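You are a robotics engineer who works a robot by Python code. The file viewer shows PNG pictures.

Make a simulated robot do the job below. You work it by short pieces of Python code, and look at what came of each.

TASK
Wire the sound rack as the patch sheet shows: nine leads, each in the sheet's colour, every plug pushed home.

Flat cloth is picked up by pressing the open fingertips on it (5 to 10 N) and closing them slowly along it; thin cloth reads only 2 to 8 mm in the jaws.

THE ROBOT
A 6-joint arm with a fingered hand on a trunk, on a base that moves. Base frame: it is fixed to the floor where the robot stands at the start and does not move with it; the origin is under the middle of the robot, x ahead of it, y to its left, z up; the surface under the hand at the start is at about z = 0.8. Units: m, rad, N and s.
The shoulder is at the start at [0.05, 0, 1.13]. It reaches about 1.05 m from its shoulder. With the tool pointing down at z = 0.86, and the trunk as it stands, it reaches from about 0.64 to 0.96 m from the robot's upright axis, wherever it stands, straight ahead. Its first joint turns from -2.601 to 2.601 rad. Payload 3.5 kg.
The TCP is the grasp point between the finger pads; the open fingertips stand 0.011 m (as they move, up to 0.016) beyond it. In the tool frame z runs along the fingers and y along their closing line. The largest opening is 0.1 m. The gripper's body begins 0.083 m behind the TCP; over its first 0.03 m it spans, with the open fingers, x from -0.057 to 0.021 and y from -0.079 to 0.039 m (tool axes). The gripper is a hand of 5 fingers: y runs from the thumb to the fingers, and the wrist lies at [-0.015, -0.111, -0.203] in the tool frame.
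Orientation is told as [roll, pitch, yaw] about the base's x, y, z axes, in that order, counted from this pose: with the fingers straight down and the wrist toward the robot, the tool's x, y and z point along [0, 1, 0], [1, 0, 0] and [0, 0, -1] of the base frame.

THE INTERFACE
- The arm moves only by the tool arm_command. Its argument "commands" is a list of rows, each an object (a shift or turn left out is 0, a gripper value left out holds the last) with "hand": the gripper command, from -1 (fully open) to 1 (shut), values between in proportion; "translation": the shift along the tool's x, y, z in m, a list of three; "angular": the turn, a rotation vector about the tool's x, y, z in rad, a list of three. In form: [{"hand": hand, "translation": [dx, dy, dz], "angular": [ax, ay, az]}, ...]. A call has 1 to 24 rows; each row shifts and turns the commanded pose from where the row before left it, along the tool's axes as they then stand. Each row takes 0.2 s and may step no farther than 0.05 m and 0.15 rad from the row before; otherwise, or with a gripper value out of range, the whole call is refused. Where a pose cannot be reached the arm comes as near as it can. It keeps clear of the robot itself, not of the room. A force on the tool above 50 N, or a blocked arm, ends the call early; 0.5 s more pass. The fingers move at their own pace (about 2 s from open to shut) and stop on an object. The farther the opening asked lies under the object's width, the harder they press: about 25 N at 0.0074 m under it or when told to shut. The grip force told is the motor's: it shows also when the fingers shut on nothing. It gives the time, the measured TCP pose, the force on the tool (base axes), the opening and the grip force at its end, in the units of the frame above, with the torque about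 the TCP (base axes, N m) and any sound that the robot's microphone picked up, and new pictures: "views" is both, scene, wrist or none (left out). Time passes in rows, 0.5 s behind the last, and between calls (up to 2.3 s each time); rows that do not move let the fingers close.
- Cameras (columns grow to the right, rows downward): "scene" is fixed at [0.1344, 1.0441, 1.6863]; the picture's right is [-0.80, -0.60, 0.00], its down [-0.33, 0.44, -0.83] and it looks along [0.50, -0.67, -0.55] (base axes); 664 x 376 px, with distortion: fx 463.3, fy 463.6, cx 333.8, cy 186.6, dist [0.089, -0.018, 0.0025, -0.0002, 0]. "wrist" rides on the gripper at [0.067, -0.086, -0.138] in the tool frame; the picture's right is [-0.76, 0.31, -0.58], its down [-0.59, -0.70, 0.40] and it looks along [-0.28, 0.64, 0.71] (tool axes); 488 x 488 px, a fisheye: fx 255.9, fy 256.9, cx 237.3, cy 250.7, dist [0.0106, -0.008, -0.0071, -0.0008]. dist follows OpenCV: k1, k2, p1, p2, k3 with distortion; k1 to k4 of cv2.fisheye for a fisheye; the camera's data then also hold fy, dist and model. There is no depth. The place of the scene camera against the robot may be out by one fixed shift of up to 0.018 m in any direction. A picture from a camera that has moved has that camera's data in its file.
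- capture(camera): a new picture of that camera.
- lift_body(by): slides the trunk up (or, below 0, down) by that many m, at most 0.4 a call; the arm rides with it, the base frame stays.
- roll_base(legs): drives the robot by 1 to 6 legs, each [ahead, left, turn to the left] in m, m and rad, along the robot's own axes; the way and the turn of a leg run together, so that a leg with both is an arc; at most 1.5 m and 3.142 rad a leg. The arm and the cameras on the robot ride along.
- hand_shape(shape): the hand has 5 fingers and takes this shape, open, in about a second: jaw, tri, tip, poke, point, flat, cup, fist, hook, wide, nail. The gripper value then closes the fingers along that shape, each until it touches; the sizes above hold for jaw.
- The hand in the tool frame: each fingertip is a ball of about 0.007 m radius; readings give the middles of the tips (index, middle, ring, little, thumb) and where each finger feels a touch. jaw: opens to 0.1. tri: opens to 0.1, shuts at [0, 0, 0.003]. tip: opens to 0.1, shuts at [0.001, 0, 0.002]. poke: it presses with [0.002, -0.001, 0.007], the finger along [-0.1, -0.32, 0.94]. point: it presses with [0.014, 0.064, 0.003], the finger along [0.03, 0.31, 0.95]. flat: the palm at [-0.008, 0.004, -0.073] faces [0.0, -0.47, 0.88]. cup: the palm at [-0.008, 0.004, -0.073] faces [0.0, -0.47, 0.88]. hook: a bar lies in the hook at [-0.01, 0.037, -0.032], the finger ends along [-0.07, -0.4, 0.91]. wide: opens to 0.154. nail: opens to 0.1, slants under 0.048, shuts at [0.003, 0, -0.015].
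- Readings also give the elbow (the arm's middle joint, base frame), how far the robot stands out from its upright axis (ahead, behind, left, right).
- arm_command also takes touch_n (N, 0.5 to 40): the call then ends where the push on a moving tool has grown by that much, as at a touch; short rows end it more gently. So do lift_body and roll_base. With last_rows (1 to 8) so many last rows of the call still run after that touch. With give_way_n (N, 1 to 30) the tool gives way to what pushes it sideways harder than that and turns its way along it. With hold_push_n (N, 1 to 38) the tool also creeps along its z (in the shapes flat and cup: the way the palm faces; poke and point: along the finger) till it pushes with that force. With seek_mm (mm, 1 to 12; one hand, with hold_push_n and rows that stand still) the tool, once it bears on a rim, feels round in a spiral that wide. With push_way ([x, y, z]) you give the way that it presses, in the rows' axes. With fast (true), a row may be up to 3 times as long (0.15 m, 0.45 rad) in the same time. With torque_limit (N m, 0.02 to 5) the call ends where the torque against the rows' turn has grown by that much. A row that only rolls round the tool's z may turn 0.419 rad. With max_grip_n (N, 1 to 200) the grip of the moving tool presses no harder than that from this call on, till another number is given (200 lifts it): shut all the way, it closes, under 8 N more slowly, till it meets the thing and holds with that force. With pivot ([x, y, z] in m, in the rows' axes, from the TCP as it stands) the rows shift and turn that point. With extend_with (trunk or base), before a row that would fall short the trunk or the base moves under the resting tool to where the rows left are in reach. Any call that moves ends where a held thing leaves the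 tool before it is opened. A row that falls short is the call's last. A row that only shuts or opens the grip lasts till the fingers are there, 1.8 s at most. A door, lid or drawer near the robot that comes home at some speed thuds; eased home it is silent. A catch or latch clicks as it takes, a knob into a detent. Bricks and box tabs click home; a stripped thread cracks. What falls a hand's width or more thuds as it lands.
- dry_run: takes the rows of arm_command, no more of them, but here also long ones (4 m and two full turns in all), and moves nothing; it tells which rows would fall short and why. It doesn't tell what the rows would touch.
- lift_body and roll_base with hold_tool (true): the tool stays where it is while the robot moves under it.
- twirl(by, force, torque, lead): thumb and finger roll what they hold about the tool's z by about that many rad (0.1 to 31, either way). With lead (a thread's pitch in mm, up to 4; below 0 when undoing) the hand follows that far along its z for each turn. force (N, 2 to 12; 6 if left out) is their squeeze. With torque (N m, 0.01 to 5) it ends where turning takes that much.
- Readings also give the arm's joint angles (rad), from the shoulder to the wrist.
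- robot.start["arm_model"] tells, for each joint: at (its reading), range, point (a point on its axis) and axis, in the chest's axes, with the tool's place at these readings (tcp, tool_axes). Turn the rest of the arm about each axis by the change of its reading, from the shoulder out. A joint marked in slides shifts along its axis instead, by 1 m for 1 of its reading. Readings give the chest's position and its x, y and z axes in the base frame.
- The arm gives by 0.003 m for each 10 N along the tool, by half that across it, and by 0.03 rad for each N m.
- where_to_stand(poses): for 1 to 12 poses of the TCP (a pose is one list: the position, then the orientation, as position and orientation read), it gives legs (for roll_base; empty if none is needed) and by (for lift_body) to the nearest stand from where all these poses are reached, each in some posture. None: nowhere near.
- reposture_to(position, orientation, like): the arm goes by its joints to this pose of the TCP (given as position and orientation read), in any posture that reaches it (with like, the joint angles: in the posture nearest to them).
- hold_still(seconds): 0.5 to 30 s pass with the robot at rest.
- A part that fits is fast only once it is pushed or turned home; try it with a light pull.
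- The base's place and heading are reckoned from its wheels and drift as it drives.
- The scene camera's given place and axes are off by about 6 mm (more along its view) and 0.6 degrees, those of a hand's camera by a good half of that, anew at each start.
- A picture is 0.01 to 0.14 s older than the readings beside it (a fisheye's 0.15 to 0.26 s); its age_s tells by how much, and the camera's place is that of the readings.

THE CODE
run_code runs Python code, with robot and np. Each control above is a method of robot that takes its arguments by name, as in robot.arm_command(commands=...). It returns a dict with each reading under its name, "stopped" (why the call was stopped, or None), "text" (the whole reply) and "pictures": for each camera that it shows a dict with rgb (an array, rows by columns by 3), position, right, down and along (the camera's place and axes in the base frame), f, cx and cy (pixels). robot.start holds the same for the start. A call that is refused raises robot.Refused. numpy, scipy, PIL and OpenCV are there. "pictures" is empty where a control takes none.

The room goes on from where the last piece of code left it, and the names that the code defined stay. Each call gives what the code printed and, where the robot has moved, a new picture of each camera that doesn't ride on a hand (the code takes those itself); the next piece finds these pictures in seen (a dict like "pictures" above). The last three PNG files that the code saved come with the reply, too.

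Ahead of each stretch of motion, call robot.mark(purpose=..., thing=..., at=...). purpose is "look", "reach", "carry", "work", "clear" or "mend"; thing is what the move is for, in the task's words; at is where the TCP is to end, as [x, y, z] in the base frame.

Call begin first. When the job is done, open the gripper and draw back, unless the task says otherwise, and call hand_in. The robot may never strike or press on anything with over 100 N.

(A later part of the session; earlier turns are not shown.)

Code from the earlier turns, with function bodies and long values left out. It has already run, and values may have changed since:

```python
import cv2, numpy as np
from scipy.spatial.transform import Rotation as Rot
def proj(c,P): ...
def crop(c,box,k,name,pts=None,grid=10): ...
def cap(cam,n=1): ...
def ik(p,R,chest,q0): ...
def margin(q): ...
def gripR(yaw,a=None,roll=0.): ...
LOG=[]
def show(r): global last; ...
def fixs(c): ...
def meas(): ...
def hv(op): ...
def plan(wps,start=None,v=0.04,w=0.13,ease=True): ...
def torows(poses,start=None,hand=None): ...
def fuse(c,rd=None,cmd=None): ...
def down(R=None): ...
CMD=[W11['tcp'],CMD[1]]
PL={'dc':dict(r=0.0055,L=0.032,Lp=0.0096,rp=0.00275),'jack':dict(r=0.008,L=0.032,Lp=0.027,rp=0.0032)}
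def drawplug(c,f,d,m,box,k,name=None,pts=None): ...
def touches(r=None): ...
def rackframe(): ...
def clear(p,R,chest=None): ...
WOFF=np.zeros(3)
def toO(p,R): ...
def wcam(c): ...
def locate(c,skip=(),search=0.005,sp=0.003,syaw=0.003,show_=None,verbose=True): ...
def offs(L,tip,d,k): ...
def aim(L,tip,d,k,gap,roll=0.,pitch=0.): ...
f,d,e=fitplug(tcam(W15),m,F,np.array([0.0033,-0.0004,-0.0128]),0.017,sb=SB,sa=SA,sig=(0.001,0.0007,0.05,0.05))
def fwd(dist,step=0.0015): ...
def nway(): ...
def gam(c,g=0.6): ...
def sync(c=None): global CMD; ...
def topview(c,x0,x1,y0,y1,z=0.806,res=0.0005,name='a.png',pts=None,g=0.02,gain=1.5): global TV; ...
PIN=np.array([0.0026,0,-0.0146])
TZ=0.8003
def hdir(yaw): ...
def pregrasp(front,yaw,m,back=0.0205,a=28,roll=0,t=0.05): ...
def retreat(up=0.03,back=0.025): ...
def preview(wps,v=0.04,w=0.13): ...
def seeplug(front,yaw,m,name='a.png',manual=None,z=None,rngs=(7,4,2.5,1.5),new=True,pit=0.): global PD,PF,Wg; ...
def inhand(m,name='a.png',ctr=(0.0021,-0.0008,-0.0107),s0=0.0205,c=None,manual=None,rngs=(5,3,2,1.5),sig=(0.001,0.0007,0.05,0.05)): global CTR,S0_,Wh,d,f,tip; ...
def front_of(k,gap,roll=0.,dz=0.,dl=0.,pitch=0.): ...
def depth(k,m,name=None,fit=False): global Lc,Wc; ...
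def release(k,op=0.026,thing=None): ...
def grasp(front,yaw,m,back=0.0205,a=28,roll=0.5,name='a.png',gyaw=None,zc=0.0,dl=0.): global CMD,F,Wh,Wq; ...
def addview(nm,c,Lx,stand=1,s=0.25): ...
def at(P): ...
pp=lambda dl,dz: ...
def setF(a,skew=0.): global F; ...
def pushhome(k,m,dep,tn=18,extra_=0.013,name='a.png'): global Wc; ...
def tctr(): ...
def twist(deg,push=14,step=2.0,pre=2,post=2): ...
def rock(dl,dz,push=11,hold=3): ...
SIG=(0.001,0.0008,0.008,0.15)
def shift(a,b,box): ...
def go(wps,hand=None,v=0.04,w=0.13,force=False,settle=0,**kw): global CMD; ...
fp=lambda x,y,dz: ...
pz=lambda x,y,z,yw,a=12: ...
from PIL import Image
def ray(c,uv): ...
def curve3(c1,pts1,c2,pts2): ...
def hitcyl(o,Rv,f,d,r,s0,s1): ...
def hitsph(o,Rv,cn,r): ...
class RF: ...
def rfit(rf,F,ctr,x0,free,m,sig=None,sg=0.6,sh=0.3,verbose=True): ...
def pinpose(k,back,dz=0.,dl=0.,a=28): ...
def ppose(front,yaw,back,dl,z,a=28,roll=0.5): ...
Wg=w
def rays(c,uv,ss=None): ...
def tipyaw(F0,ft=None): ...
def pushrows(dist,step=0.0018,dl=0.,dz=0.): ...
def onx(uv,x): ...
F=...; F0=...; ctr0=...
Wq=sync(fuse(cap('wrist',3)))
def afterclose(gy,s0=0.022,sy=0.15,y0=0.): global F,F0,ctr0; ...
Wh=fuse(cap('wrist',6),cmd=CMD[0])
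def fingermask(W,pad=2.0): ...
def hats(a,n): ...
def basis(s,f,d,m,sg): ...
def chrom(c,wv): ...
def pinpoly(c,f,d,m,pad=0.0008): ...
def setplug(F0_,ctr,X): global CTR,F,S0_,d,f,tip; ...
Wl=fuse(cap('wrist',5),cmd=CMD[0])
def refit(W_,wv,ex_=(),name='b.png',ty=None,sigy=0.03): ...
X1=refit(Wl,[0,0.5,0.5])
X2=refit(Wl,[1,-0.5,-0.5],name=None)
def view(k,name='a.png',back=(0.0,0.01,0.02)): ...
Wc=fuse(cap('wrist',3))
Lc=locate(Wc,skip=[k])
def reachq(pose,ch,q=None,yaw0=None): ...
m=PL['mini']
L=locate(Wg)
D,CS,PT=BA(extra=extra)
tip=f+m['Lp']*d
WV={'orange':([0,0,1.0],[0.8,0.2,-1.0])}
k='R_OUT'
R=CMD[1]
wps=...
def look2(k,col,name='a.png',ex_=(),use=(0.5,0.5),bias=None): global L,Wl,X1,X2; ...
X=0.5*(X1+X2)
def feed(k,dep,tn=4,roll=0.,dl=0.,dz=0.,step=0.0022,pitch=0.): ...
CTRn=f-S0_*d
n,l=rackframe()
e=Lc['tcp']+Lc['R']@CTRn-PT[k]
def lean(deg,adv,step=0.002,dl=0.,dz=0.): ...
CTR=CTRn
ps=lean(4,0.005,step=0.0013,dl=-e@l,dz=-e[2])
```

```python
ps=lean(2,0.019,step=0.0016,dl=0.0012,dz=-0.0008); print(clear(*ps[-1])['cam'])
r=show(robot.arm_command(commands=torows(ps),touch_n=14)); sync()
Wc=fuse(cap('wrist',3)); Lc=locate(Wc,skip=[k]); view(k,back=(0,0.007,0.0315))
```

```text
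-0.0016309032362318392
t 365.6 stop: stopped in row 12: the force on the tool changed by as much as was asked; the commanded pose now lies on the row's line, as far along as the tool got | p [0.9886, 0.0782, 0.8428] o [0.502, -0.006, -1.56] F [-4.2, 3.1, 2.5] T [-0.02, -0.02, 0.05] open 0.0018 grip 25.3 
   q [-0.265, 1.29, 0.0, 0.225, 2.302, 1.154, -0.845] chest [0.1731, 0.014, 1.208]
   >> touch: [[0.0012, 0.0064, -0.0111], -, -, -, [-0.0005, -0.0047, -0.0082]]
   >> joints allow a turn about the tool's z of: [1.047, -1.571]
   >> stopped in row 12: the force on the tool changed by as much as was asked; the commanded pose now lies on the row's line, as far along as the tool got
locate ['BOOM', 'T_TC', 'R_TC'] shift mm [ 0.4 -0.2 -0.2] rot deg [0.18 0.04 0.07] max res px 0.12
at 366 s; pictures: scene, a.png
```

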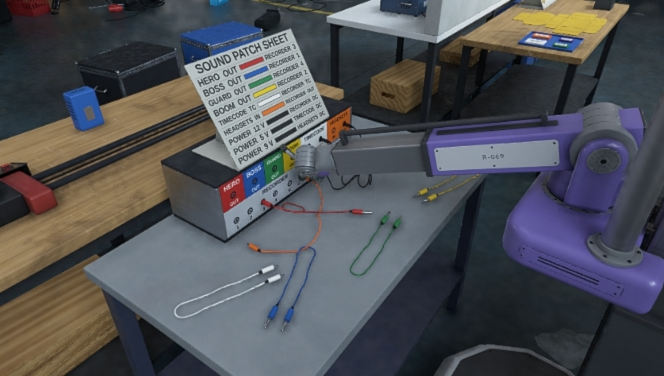

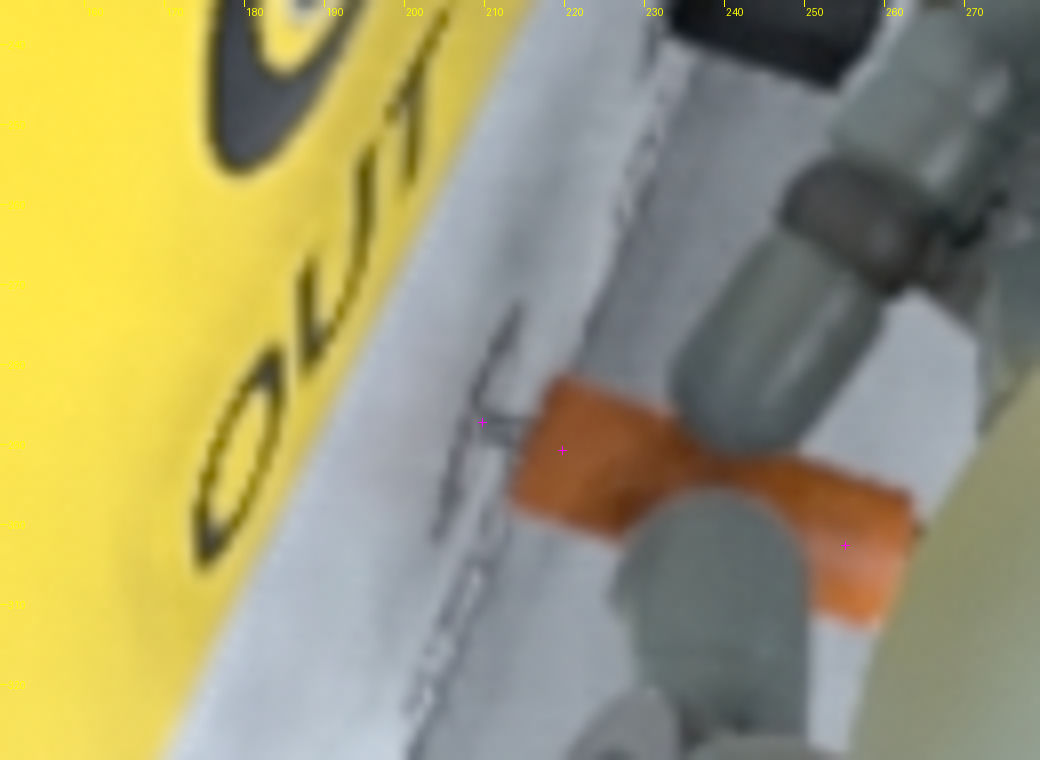

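```python
def toshoulder(k,thing,short=0.0045,a=24,op=0.014,dz=0.001):
    global Wc,Lc
    n,l=rackframe(); b=short+m['L']+0.0065; P=pinpose(k,b,dz=dz,a=a)
    robot.mark(purpose='work',thing=thing+': new hold behind the plug',at=[float(x) for x in P[0]])
    Fn=max(0,-np.array(last['contact_force'])@n)
    show(robot.arm_command(commands=fwd(-max(0.0005,Fn*0.0003),0.01)+[{'hand':hv(op)}])); sync()
    go([P],v=0.008,settle=2)
    Wc=fuse(cap('wrist',4),cmd=CMD[0]); Lc=locate(Wc,skip=[k])
    crop(gam(Wc,0.7),(160,240,275,330),9,'a.png',proj(Lc,[PT[k],PT[k]-short*n,PT[k]-(short+m['L'])*n,PT[k]-b*n]))
    e=Lc['tcp']+Lc['R']@PIN-PT[k]; print('pinch: back %.1f left %.1f up %.1f'%(-e@n*1e3,e@l*1e3,e[2]*1e3)); return e
e=toshoulder(k,'orange lead into RECORDER OUT')
```

```text
t 367.3 stop: None | p [0.9881, 0.0766, 0.8416] o [0.5, -0.006, -1.562] F [-0.1, 0.2, 1.0] T [0.02, 0.0, -0.02] open 0.0149 grip 0.0 
   q [-0.264, 1.288, 0.0, 0.225, 2.302, 1.152, -0.845] chest [0.1737, 0.0136, 1.208]
   >> joints allow a turn about the tool's z of: [1.047, -1.571]
t 369.1 stop: None | p [0.9642, 0.0795, 0.8356] o [0.413, 0.003, -1.542] F [-0.2, 0.5, -0.2] T [-0.01, 0.0, 0.01] open 0.0136 grip 0.0 
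   q [-0.267, 1.292, 0.0, 0.213, 2.358, 1.196, -0.929] chest [0.1737, 0.0137, 1.208]
   >> mean force: [-0.6, -0.26, 0.06]
   >> joints allow a turn about the tool's z of: [1.047, -1.396]
locate ['BOOM', 'T_TC', 'R4', 'R_TC'] shift mm [-0.8  0.1  0.3] rot deg [ 0.11 -0.04  0.07] max res px 0.14
pinch: back 42.6 left 0.8 up 0.2
at 369 s; pictures: scene, a.png
```

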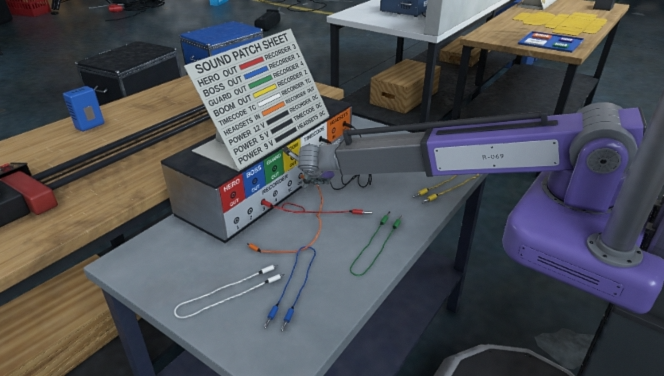

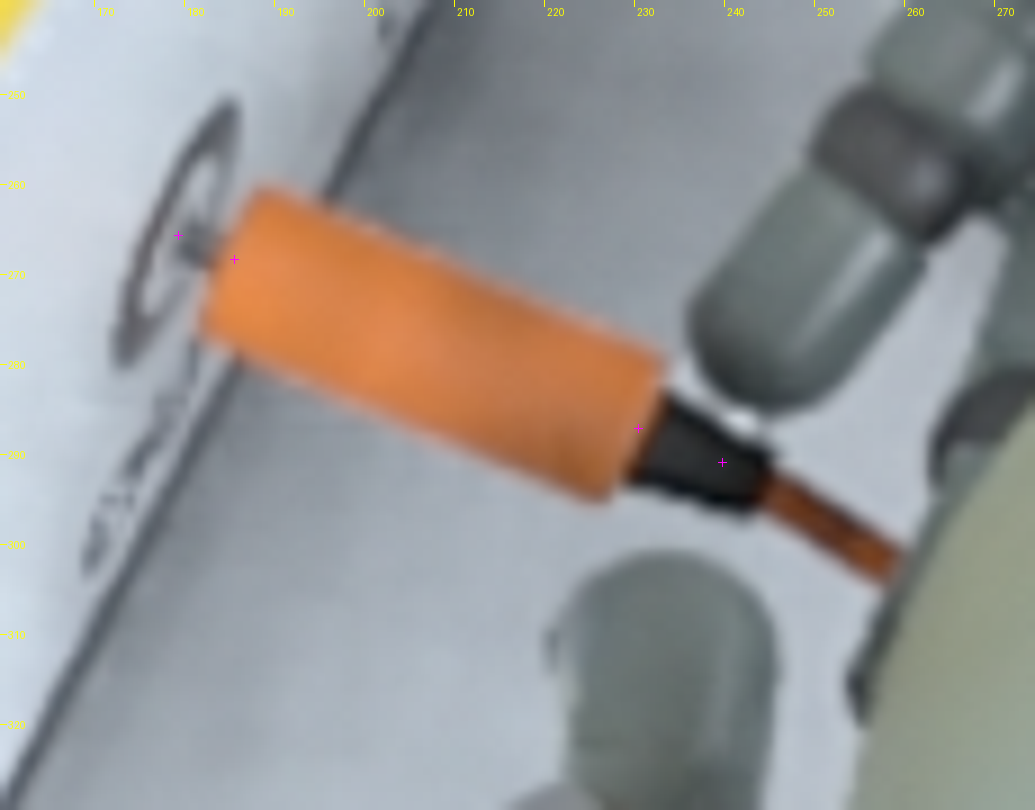

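```python
def shove(k,thing,e,tn=24,dist=0.019,up=0.002):
    global Wc,Lc
    n,l=rackframe(); robot.mark(purpose='work',thing=thing+': push home',at=[float(x) for x in CMD[0]+0.006*n])
    rows=pushrows(dist,0.0018); first=pushrows(0.004,0.002,dl=-e@l,dz=up-e[2])
    r=show(robot.arm_command(commands=[{'hand':1.0}]+first+rows[2:],touch_n=tn,max_grip_n=20)); sync()
    Wc=fuse(cap('wrist',3)); Lc=locate(Wc,skip=[k])
    crop(gam(Wc,0.7),(160,240,275,330),9,'a.png',proj(Lc,[PT[k],PT[k]-m['L']*n])); return 'snap' in r['text']
ok=shove(k,'orange lead into RECORDER OUT',e)
c=fixs(cap('scene',8)); topview(c,0.62,1.02,0.0,0.60,TZ+0.006,0.0005,'top.png',gain=1.3)
```

```text
t 372.5 stop: stopped in row 11: the force on the tool changed by as much as was asked; the commanded pose now lies on the row's line, as far along as the tool got | p [0.9705, 0.0767, 0.8381] o [0.415, 0.004, -1.554] F [-7.7, -1.0, -0.4] T [0.01, -0.11, -0.05] open 0.0006 grip 19.7 
   q [-0.262, 1.295, 0.0, 0.218, 2.356, 1.201, -0.923] chest [0.1731, 0.0136, 1.2081]
   >> touch: [[0.0053, 0.0029, -0.0141], -, -, -, [0.0021, -0.0032, -0.0151]]
   >> joints allow a turn about the tool's z of: [1.047, -1.396]
   >> heard: snap
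   >> stopped in row 11: the force on the tool changed by as much as was asked; the commanded pose now lies on the row's line, as far along as the tool got
locate ['BOOM', 'T_TC', 'R_TC'] shift mm [-0.2  0.1  0.3] rot deg [ 0.13 -0.05  0.07] max res px 0.14
at 372 s; pictures: scene, a.png, top.png
```

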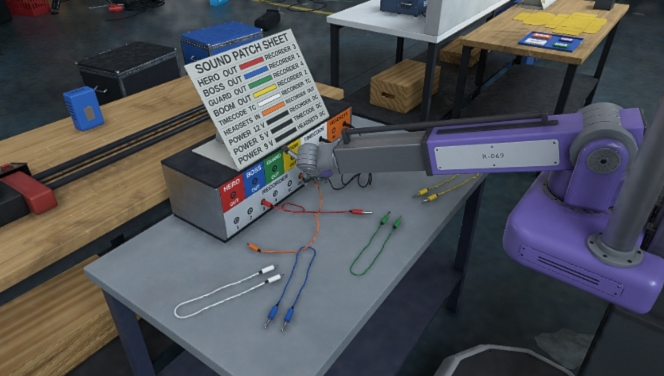

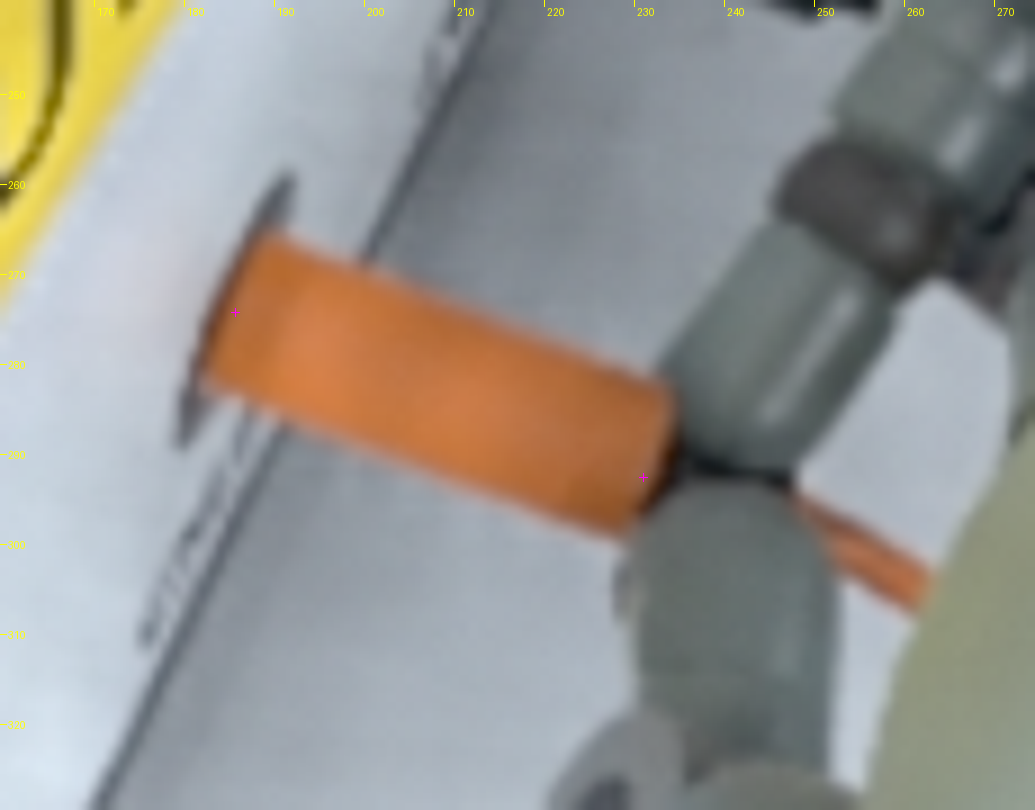

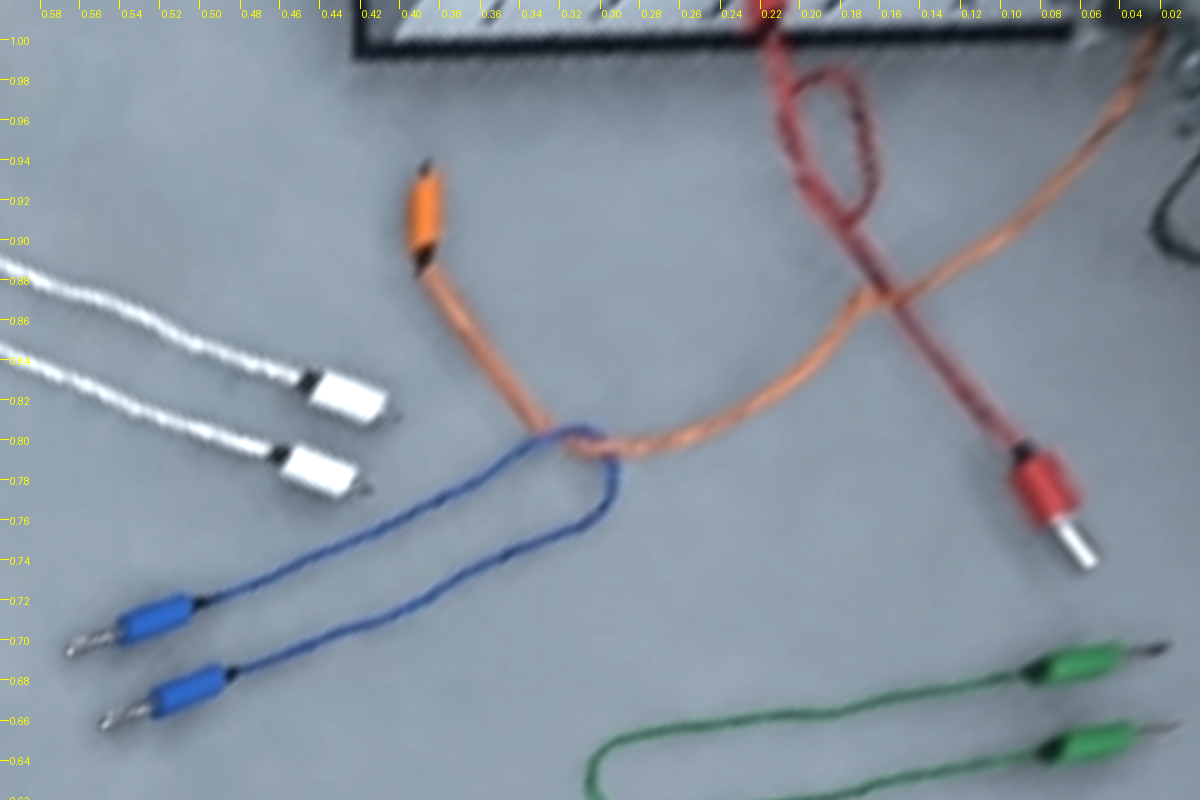

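```python
m=PL['jack']; front=np.array([0.7025,0.539,TZ+m['r']]); yaw=np.radians(110)
q0=np.array(last['joint angles']); ch0=np.array(last['chest position'])
for a_ in (14,18):
  for ro in (0,14):
    for t1 in (95,100,105,110):
        q=q0.copy()
        for t in np.linspace(0,1,10):
            P=ppose(np.array([0.9,0.2,0])*(1-t)+front*t,np.radians(t1*t),0.022,0,TZ+0.01,a_,ro*t); q=ik(*P,ch0,q)
        print(a_,ro,t1,q.round(2),margin(q).round(2))
for a_ in (14,18,24):
    P=pinpose('R1',0.022,a=a_); q=ik(*P,ch0,q0); print(a_,q.round(2),margin(q).round(3),{k_:round(float(x),3) for k_,x in clear(*P).items()})
```

```text
14 0 95 [-0.85  1.2   0.    0.13  2.65  0.63 -1.98] [1.71 0.54 0.13 0.21 1.38 1.02]
14 0 100 [-0.83  1.2   0.    0.13  2.74  0.59 -2.14] [1.73 0.54 0.13 0.12 1.42 0.86]
14 0 105 [-0.81  1.2   0.    0.13  2.85  0.55 -2.32] [1.76 0.54 0.13 0.01 1.45 0.69]
14 0 110 [-0.79  1.21  0.    0.14  2.98  0.53 -2.51] [ 1.78  0.54  0.14 -0.12  1.48  0.49]
14 14 95 [-0.8   1.26  0.    0.16  2.99  0.82 -2.24] [ 1.77  0.59  0.16 -0.12  1.19  0.76]
14 14 100 [-0.79  1.26  0.    0.16  3.05  0.81 -2.37] [ 1.78  0.59  0.16 -0.18  1.2   0.63]
14 14 105 [-0.77  1.26  0.    0.16  3.11  0.8  -2.51] [ 1.79  0.59  0.16 -0.25  1.2   0.5 ]
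14 14 110 [-0.76  1.26  0.    0.17  3.17  0.8  -2.64] [ 1.81  0.6   0.16 -0.31  1.2   0.36]
18 0 95 [-0.84  1.19  0.    0.13  2.7   0.56 -1.98] [1.73 0.53 0.13 0.17 1.44 1.02]
18 0 100 [-0.81  1.19  0.    0.13  2.81  0.52 -2.17] [1.75 0.53 0.13 0.05 1.48 0.83]
18 0 105 [-0.79  1.19  0.    0.13  2.95  0.5  -2.37] [ 1.77  0.53  0.13 -0.09  1.51  0.63]
18 0 110 [-0.77  1.2   0.    0.13  3.1   0.49 -2.58] [ 1.8   0.53  0.13 -0.24  1.52  0.42]
18 14 95 [-0.79  1.24  0.    0.15  3.04  0.76 -2.25] [ 1.78  0.58  0.15 -0.18  1.25  0.75]
18 14 100 [-0.77  1.25  0.    0.15  3.11  0.76 -2.39] [ 1.8   0.58  0.15 -0.25  1.25  0.61]
18 14 105 [-0.75  1.25  0.    0.16  3.18  0.76 -2.53] [ 1.81  0.58  0.16 -0.32  1.25  0.47]
18 14 110 [-0.74  1.25  0.    0.16  3.25  0.77 -2.67] [ 1.83  0.59  0.16 -0.39  1.24  0.33]
14 [-0.59  1.36  0.    0.37  2.48  1.56 -0.85] [ 1.971  0.695 -0.035  0.378  0.443  2.154] {'wrist': 0.061, 'base': 0.032, 'cam': 0.025, 'fore': 0.095, 'palm': 0.015, 'kn': 0.044}
18 [-0.6   1.35  0.    0.36  2.45  1.52 -0.79] [ 1.963  0.687 -0.026  0.415  0.486  2.208] {'wrist': 0.069, 'base': 0.04, 'cam': 0.025, 'fore': 0.105, 'palm': 0.02, 'kn': 0.047}
24 [-0.61  1.34  0.    0.35  2.39  1.46 -0.71] [ 1.951  0.672 -0.014  0.475  0.546  2.295] {'wrist': 0.082, 'base': 0.053, 'cam': 0.028, 'fore': 0.119, 'palm': 0.028, 'kn': 0.05}
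at 372 s; pictures: none, as the robot has not moved
```

```python
import re
for r_ in LOG:
    t=[l_ for l_ in r_['text'].split('\n') if l_.startswith('touch:')]
    if t:
        v=eval(t[0][6:].replace('-,','None,').replace('-]','None]'))
        for i,x in enumerate(v):
            if x is not None and (abs(x[1])>0.022 or i in (1,2,3)): print(r_['time'],i,x,r_['opening'],r_['orientation'],r_['position'][2],r_['contact_force'])
```

```text
44.9 1 [-0.0133, 0.0032, -0.0257] 0.0271 [0.473, 0.004, -1.504] 0.8412 [-0.9, 0.4, 0.4]
73.0 4 [-0.0009, -0.0431, -0.0114] 0.0228 [0.493, 0.029, -2.913] 0.8001 [-1.4, 3.0, 11.9]
194.9 4 [-0.003, -0.03, -0.0069] 0.0417 [0.488, -0.004, -1.533] 0.7954 [-0.6, -0.9, 0.8]
324.3 2 [-0.0325, 0.0293, -0.0296] 0.0271 [0.364, 0.094, -2.981] 0.7978 [0.1, 0.0, 0.9]
345.2 1 [-0.0057, 0.0024, -0.0258] 0.0256 [0.494, -0.001, -1.526] 0.8383 [-1.1, 0.8, 0.9]
at 372 s; pictures: none, as the robot has not moved
```

```python
release('R_OUT',0.023,'orange plug in RECORDER OUT')
frB=np.array([0.667,0.522,TZ+m['r']]); gy=np.radians(100)
pg=pregrasp(frB,gy,m,back=0.019,a=16,t=0.045)
robot.mark(purpose='reach',thing='blue lead: the plug that lies in the way',at=[float(x) for x in pg[0]])
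wps=[retreat(0.045,0.035),(np.array([0.82,0.27,0.92]),gripR(np.radians(45),np.radians(20))),(np.array([0.70,0.47,0.87]),gripR(np.radians(92),np.radians(16))),pg]
preview(wps,0.04); go(wps,v=0.04,settle=2)
topview(wcam(fuse(cap('wrist',3),cmd=CMD[0])),0.60,0.80,0.44,0.64,TZ+0.007,0.0002,'top.png',g=0.01)
frB,yawB=seeplug(frB,np.radians(110),m,'a.png')
frF,yawF=seeplug(np.array([0.7025,0.539,TZ+m['r']]),np.radians(110),m,'b.png',new=False)
```

```text
t 373.9 stop: None | p [0.972, 0.0784, 0.8394] o [0.416, 0.002, -1.545] F [0.4, 0.4, -0.6] T [0.0, -0.01, -0.03] open 0.0241 grip 0.1 
   q [-0.264, 1.297, 0.0, 0.218, 2.356, 1.196, -0.93] chest [0.1737, 0.0137, 1.208]
   >> joints allow a turn about the tool's z of: [1.047, -1.396]
rows 17 margins [1.7286 0.5781 0.0543 0.0754 0.7658 0.8447] jump 0.11 q [-0.837   1.2413  0.      0.0754  2.7869  0.6003 -2.1573] {'wrist': 0.118, 'base': 0.096, 'cam': 0.052, 'fore': 0.181, 'palm': 0.073, 'kn': 0.095}
t 378.0 stop: None | p [0.6673, 0.4914, 0.8364] o [0.282, 0.0, 0.176] F [0.4, -0.7, 0.2] T [-0.02, 0.05, 0.0] open 0.0241 grip 0.0 
   q [-0.843, 1.239, 0.0, 0.072, 2.787, 0.597, -2.155] chest [0.1738, 0.0136, 1.2072]
   >> mean force: [-0.37, 0.2, -0.32]
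   >> joints allow a turn about the tool's z of: [1.571, 0.0]
   off by [-0.0049 -0.0012 -0.0014]
fit: front 14.1 mm ahead, off left/up -1.9 0.0 mm, yaw 1.5 pitch -0.0 deg, rms 0.18 px
front [0.6688 0.5217 0.8075] yaw 111.5 box 142 253
fit: front 13.6 mm ahead, off left/up -1.9 0.0 mm, yaw -0.6 pitch -0.0 deg, rms 0.12 px
front [0.7049 0.5384 0.8075] yaw 109.4 box 149 213
at 378 s; pictures: scene, top.png, a.png, b.png
```

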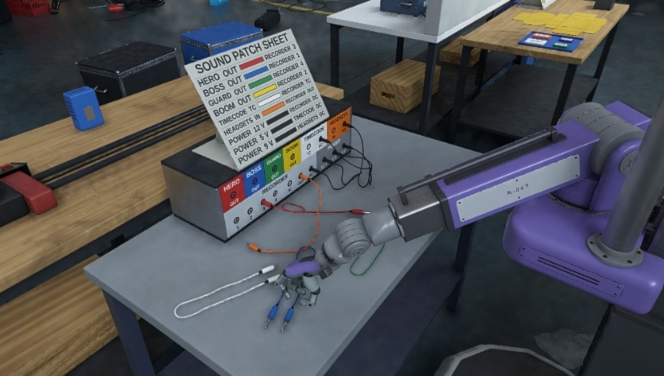

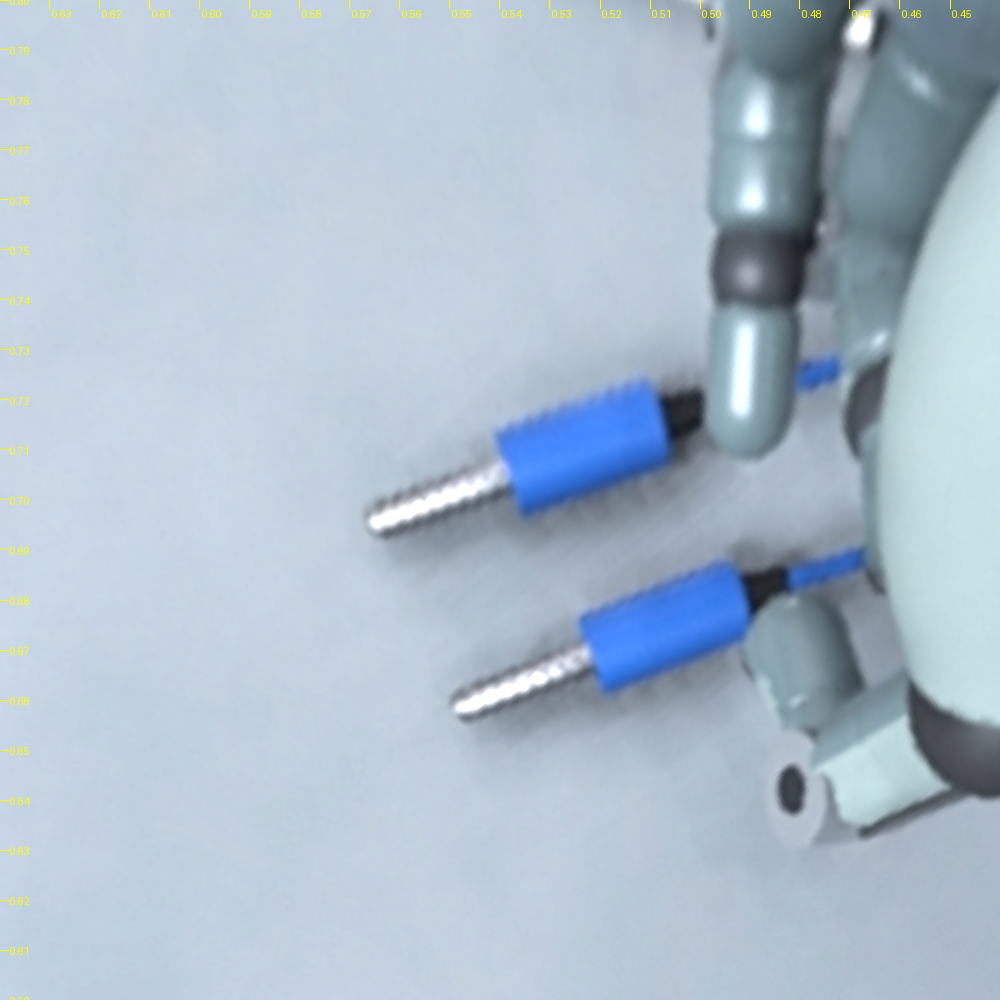

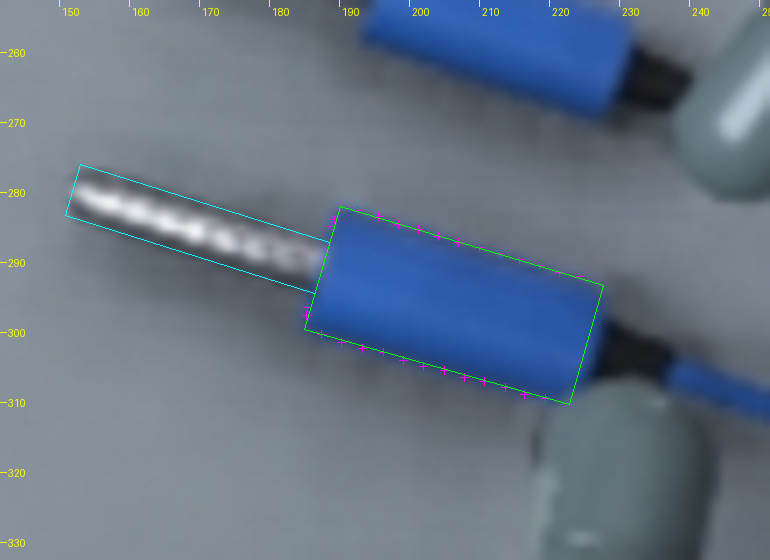

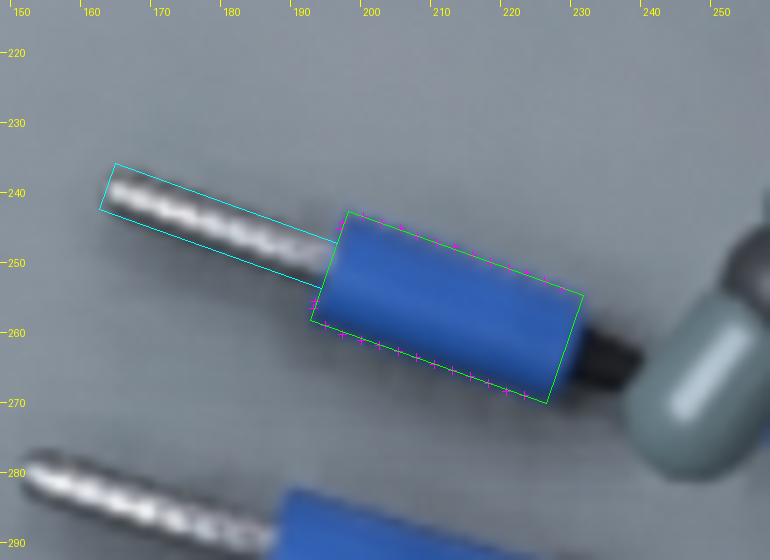

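```python
def gpose(G,gy,z,a=16,roll=0.5):
    R=gripR(gy,np.radians(a),np.radians(roll)); return toO(np.r_[G[:2],z]-R@PIN,R)
G=frB-0.022*hdir(yawB)+0.0025*hdir(yawB+np.pi/2); G2=G+0.033*hdir(np.radians(195))
robot.mark(purpose='work',thing='blue plug that lies in the way: slide it aside',at=[float(x) for x in gpose(G2,gy,TZ+0.0105)[0]])
go([gpose(G-0.003*hdir(gy),gy,TZ+0.028),gpose(G,gy,TZ+0.0105)],v=0.008,touch_n=4,settle=1)
if not last['stopped']:
    go([gpose(G2,gy,TZ+0.0105)],v=0.008)
    GF=frF-0.022*hdir(yawF); pg=gpose(GF-0.009*hdir(gy),np.radians(101),TZ+0.04)
    robot.mark(purpose='reach',thing='blue lead, first plug',at=[float(x) for x in pg[0]])
    go([gpose(G2+0.004*hdir(np.radians(15)),gy,TZ+0.036),pg],hand=hv(0.026),v=0.015,settle=2)
    frF,yawF=seeplug(frF,yawF,m,'a.png')
    topview(wcam(Wg),0.60,0.80,0.44,0.64,TZ+0.007,0.0002,'top.png',g=0.01)
```

```text
t 380.3 stop: None | p [0.676, 0.501, 0.7973] o [0.276, 0.011, 0.178] F [-0.3, 0.0, -0.2] T [0.03, -0.02, 0.0] open 0.0241 grip 0.0 
   q [-0.843, 1.185, 0.0, 0.098, 2.765, 0.555, -2.128] chest [0.1738, 0.0137, 1.2072]
   >> joints allow a turn about the tool's z of: [1.396, 0.0]
t 381.9 stop: None | p [0.6448, 0.4938, 0.7971] o [0.276, 0.009, 0.178] F [0.3, -0.6, 0.2] T [-0.03, -0.02, -0.03] open 0.0241 grip 0.0 
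   q [-0.88, 1.166, 0.0, 0.073, 2.716, 0.552, -2.054] chest [0.1737, 0.0136, 1.2072]
   >> joints allow a turn about the tool's z of: [1.396, -0.175]
t 383.9 stop: None | p [0.7145, 0.5107, 0.8275] o [0.276, 0.011, 0.199] F [-0.7, -0.6, -0.6] T [-0.01, 0.0, 0.02] open 0.0256 grip 0.0 
   q [-0.799, 1.253, 0.0, 0.119, 2.864, 0.6, -2.272] chest [0.1739, 0.0137, 1.2072]
   >> mean force: [-0.09, 0.05, 0.31]
   >> joints allow a turn about the tool's z of: [1.571, 0.0]
fit: front 13.8 mm ahead, off left/up -0.2 0.0 mm, yaw 1.2 pitch -0.0 deg, rms 0.18 px
front [0.7052 0.5372 0.8075] yaw 110.7 box 141 260
at 384 s; pictures: scene, a.png, top.png
```

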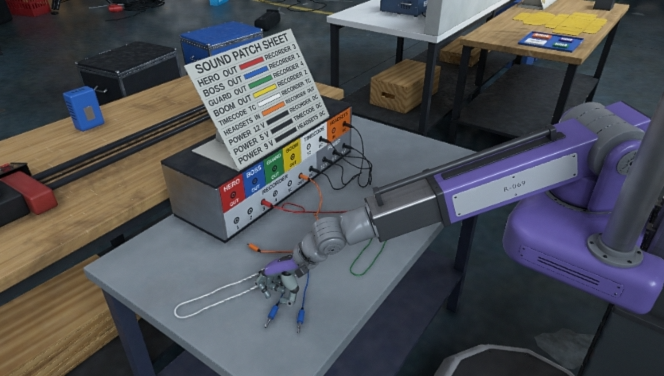

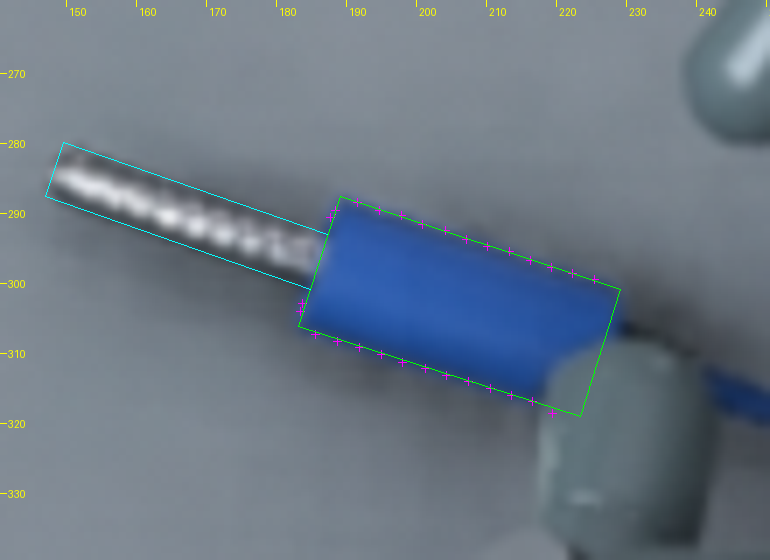

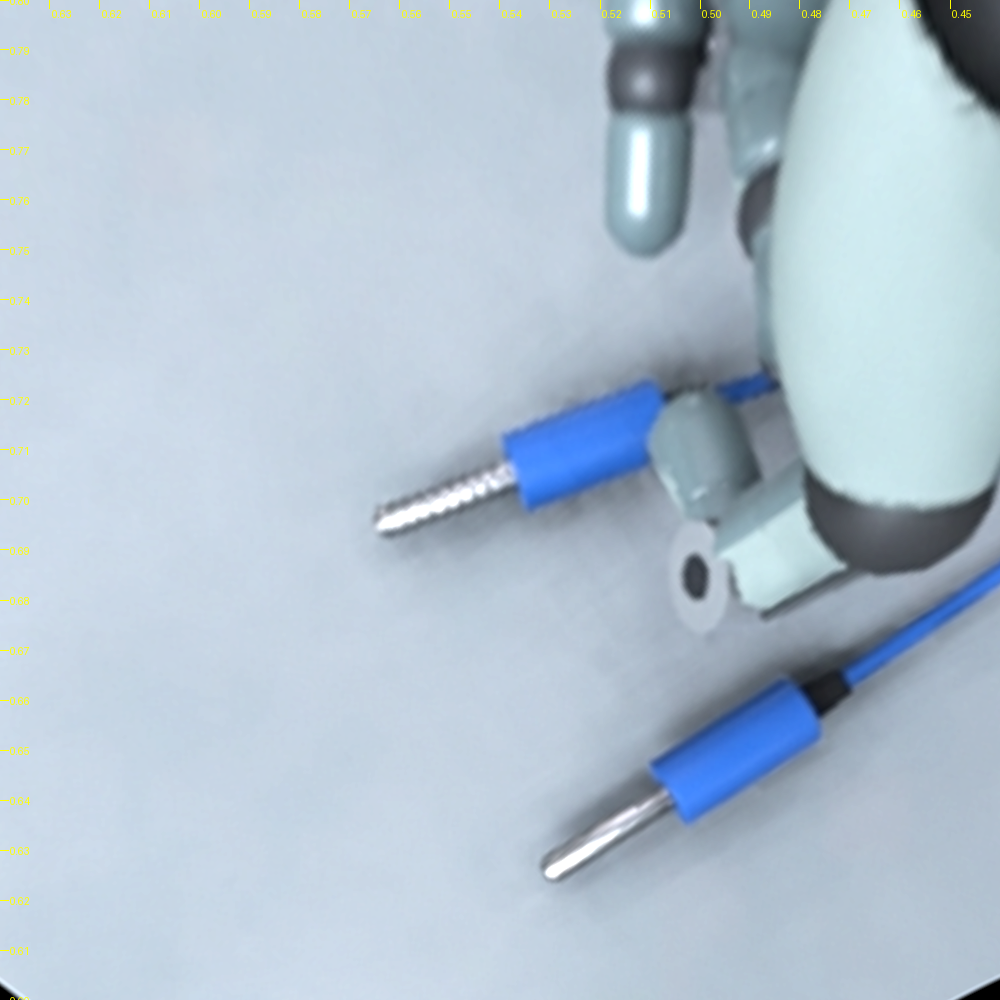

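```python
gy=np.radians(100)
robot.mark(purpose='reach',thing='blue lead, first plug',at=[float(x) for x in gpose(frF-0.022*hdir(yawF),gy,TZ+0.008)[0]])
ok=grasp(frF,yawF,m,back=0.022,a=16,roll=0.3,gyaw=gy,zc=-0.0005)
afterclose(gy,y0=0.06)
WV['blue']=([1.0,0,0],[-0.8,-0.2,1.0]); WV['red']=([0,0.5,0.5],[1,-0.5,-0.5])
B1=refit(Wq,WV['blue'][0],name=None,sigy=0.2); B2=refit(Wq,WV['blue'][1],name=None,sigy=0.2)
```

```text
t 385.9 stop: None | p [0.7149, 0.5176, 0.7981] o [0.279, 0.003, 0.18] F [-0.9, -0.4, 0.1] T [0.01, 0.03, 0.0] open 0.0256 grip 0.0 
   q [-0.813, 1.206, 0.0, 0.133, 2.803, 0.559, -2.189] chest [0.1739, 0.0137, 1.2072]
   >> joints allow a turn about the tool's z of: [1.571, 0.0]
   off by [ 0.0022 -0.0005  0.0029]
t 388.5 stop: None | p [0.7143, 0.5179, 0.7944] o [0.279, 0.003, 0.18] F [-0.3, 0.7, 3.1] T [0.01, -0.01, 0.03] open 0.0087 grip 4.5 
   q [-0.813, 1.201, 0.0, 0.134, 2.801, 0.553, -2.185] chest [0.1737, 0.0135, 1.2072]
   >> mean force: [-0.13, -0.17, 1.43]
   >> touch: [[0.0029, 0.007, -0.0147], -, -, -, [0.005, -0.0087, -0.0127]]
   >> joints allow a turn about the tool's z of: [1.571, 0.0]
pinch height [0.811  0.8102]
pinch height over axis mm [3.5 2.7]
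fit: front 21.8 mm ahead, off left/up 0.0 0.1 mm, yaw 1.3 pitch 0.0 deg, rms 0.18 px
ctr0 [ 0.003  -0.0014 -0.0124] yaw in hand 4.7, tip line 1.0
s 21.9 left 0.1 up 0.2 yaw 4.2±0.6 pitch -0.5±1.0 r 7.23 L 32.62 sg 1.05 sh 0.30 Lp 29.50 rp 3.00 rms 3.47
s 22.0 left 0.5 up 1.0 yaw 4.9±0.2 pitch -0.7±0.4 r 7.19 L 31.71 sg 1.35 sh 0.30 Lp 29.50 rp 3.00 rms 1.49
at 389 s; pictures: scene, a.png
```

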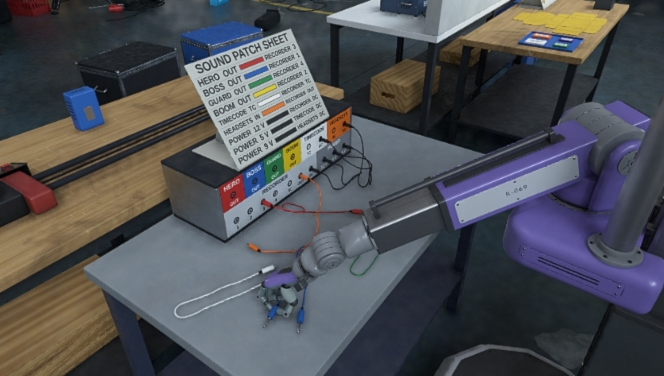

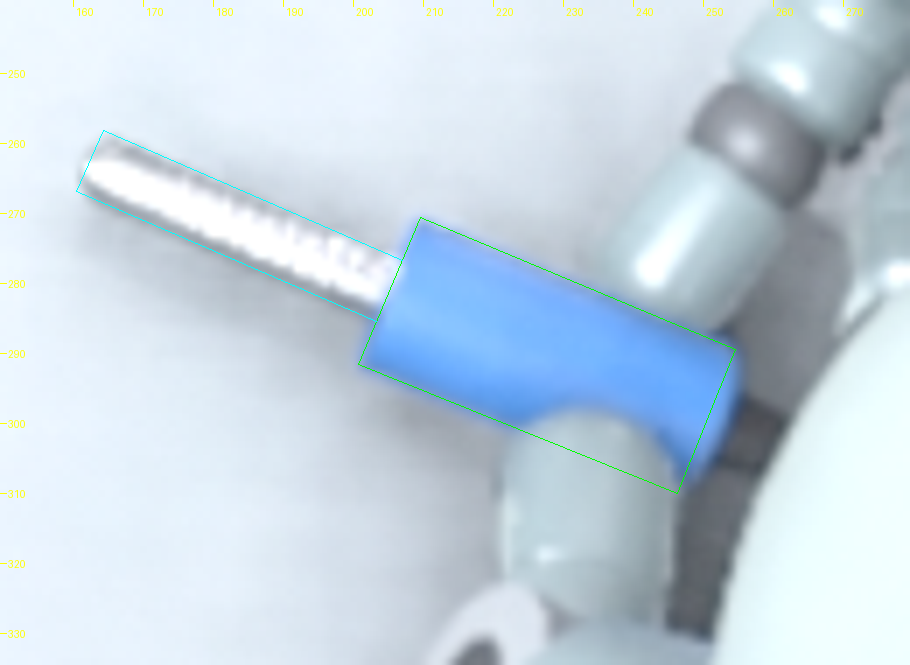

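```python
robot.mark(purpose='mend',thing='blue lead, first plug: deeper hold',at=[float(x) for x in meas()[0]-[0,0,0.003]])
show(robot.arm_command(commands=[{'hand':hv(0.0155)},{},{},{},{},{'hand':1.0},{'hand':1.0}],max_grip_n=5,hold_push_n=3,push_way=down()))
Wq=sync(fuse(cap('wrist',3))); afterclose(gy,y0=0.03)
def grasp(front,yaw,m,back=0.0205,a=28,roll=0.5,name='a.png',gyaw=None,zc=0.0,dl=0.):
    global F,Wh,CMD,Wq
    gy=yaw if gyaw is None else gyaw
    R=gripR(gy,np.radians(a),np.radians(roll)); G=np.r_[(front-back*hdir(yaw)+dl*hdir(yaw+np.pi/2))[:2],TZ+0.0078+zc]
    p=G-R@PIN; wps=[toO(p,R)]
    if CMD[0][2]>p[2]+0.025: wps.insert(0,toO(p+[0,0,0.018]-0.003*hdir(gy),R))
    go(wps,v=0.005,max_grip_n=5,touch_n=4,settle=1)
    if last['stopped'] and last['position'][2]>p[2]+0.003:
        crop(gam(cap('wrist',2)),(150,220,310,380),5,name); print('EARLY TOUCH',last['position'][2]-p[2]); return False
    nr=2 if last['contact_force'][2]>1.5 else 4
    show(robot.arm_command(commands=[{}]*nr+[{'hand':1.0},{'hand':1.0}],max_grip_n=5,hold_push_n=3,push_way=down()))
    Wq=sync(fuse(cap('wrist',3))); t=touches()
    return t[0] is not None and t[4] is not None and last['opening']>0.003
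```

```text
t 391.1 stop: None | p [0.7148, 0.5177, 0.7925] o [0.277, 0.003, 0.18] F [0.2, 0.4, 2.5] T [-0.03, 0.0, -0.02] open 0.0108 grip 5.2 
   q [-0.813, 1.199, 0.0, 0.134, 2.8, 0.552, -2.183] chest [0.1738, 0.0135, 1.2072]
   >> mean force: [0.01, 0.15, 2.19]
   >> touch: [[0.0023, 0.0084, -0.0135], -, -, -, [0.0028, -0.0087, -0.0137]]
   >> joints allow a turn about the tool's z of: [1.571, 0.0]
pinch height over axis mm [1.  1.2]
fit: front 21.6 mm ahead, off left/up 0.8 -0.1 mm, yaw 5.7 pitch 0.0 deg, rms 0.13 px
ctr0 [ 0.0036 -0.0015 -0.0149] yaw in hand 7.4, tip line 3.7
at 391 s; pictures: scene, a.png
```

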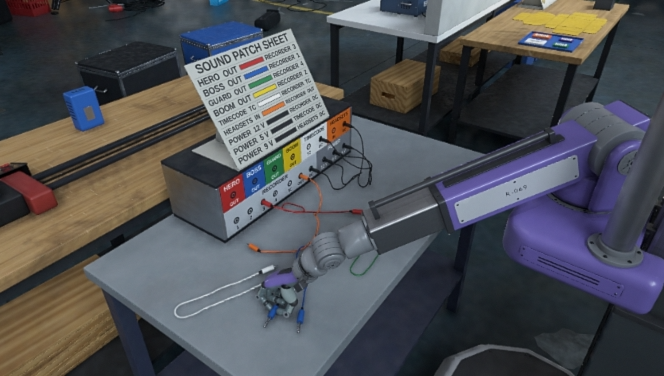

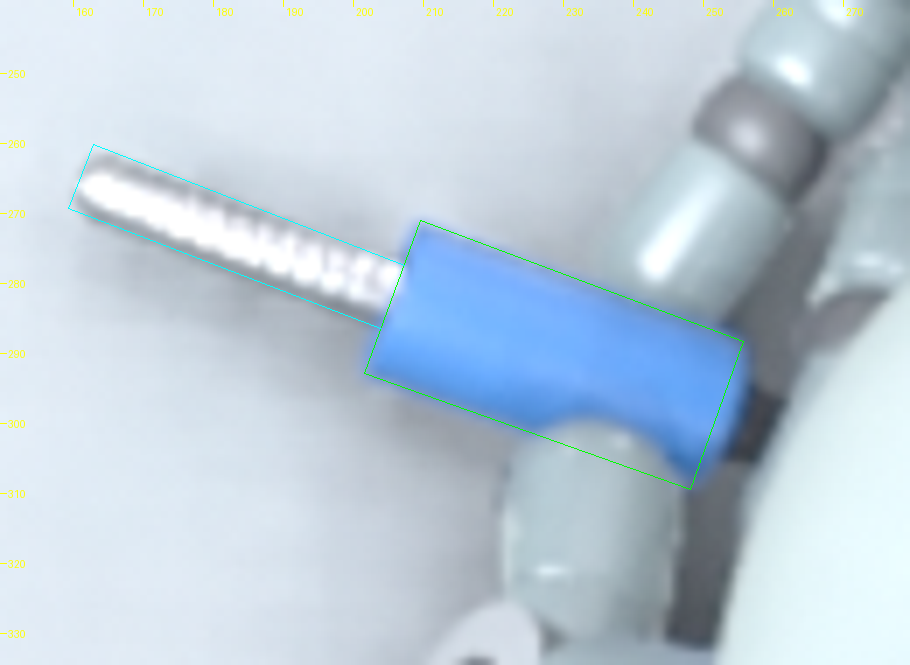

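```python
k='R1'
robot.mark(purpose='carry',thing='blue lead to RECORDER 1',at=[float(x) for x in front_of(k,0.008)[0]])
show(robot.arm_command(commands=[{'hand':1.0}],max_grip_n=12))
wps=[(CMD[0]+[0.002,-0.01,0.06],gripR(np.radians(95),np.radians(16))),(np.array([0.76,0.42,0.94]),gripR(np.radians(55),np.radians(16))),(np.array([0.855,0.335,0.92]),gripR(np.radians(0),np.radians(16)))]
preview(wps,0.025); go(wps,hand=1.0,v=0.025,max_grip_n=200)
r=show(robot.roll_base(legs=[[-0.009,0.30,0.0]],hold_tool=True))
print([l_ for l_ in r['text'].split('\n') if l_.startswith('robot x')])
Wl=sync(fuse(cap('wrist',4))); L=locate(Wl,search=0.014,sp=0.012,syaw=0.02,show_='b.png')
Image.fromarray(np.clip(gam(Wl)['rgb'],0,255).astype(np.uint8)).resize((976,976)).save('w.png')
```

```text
t 391.9 stop: None | p [0.7143, 0.5176, 0.7926] o [0.277, 0.003, 0.18] F [-0.2, -0.3, 2.8] T [-0.02, 0.0, 0.01] open 0.0089 grip 12.2 
   q [-0.813, 1.199, 0.0, 0.134, 2.801, 0.552, -2.183] chest [0.1736, 0.0134, 1.2073]
   >> mean force: [0.25, -0.91, 3.68]
   >> touch: [[0.0048, 0.0069, -0.0145], -, -, -, [0.0048, -0.0084, -0.0127]]
   >> joints allow a turn about the tool's z of: [1.571, 0.0]
rows 17 margins [1.7491 0.552  0.0958 0.0727 0.3483 0.8366] jump 0.14 q [-0.6564  1.4351  0.      0.2358  2.4817  1.6588 -0.8041] {'wrist': 0.193, 'base': 0.165, 'cam': 0.127, 'fore': 0.236, 'palm': 0.139, 'kn': 0.168}
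t 395.7 stop: None | p [0.8548, 0.335, 0.9185] o [0.279, 0.006, -1.573] F [-0.6, -0.2, -0.2] T [0.0, 0.02, -0.01] open 0.0074 grip 11.0 
   q [-0.656, 1.435, 0.0, 0.234, 2.487, 1.656, -0.801] chest [0.1749, 0.0144, 1.2071]
   >> touch: [[0.0034, 0.0069, -0.0142], -, -, -, [0.0042, -0.0069, -0.0128]]
   >> joints allow a turn about the tool's z of: [0.698, -1.92]
t 402.2 stop: None | p [0.8548, 0.3263, 0.9184] o [0.277, 0.003, -1.578] F [-0.1, 0.5, -0.5] T [0.02, 0.0, 0.01] open 0.0074 grip 10.8 
   q [-0.23, 1.407, 0.0, 0.112, 2.44, 1.365, -1.114] chest [0.1659, 0.3113, 1.2072]
   >> touch: [[0.0031, 0.0068, -0.0147], -, -, -, [0.0041, -0.0066, -0.0128]]
['robot x, y, heading: [0.1659, 0.3093, -0.009]']
locate ['HERO', 'BOSS', 'GUARD', 'BOOM', 'R1', 'R2', 'R4', 'R_TC'] shift mm [-0.1  5.5  0.6] rot deg [ 0.04 -0.    0.13] max res px 0.17
at 402 s; pictures: scene, b.png, w.png
```

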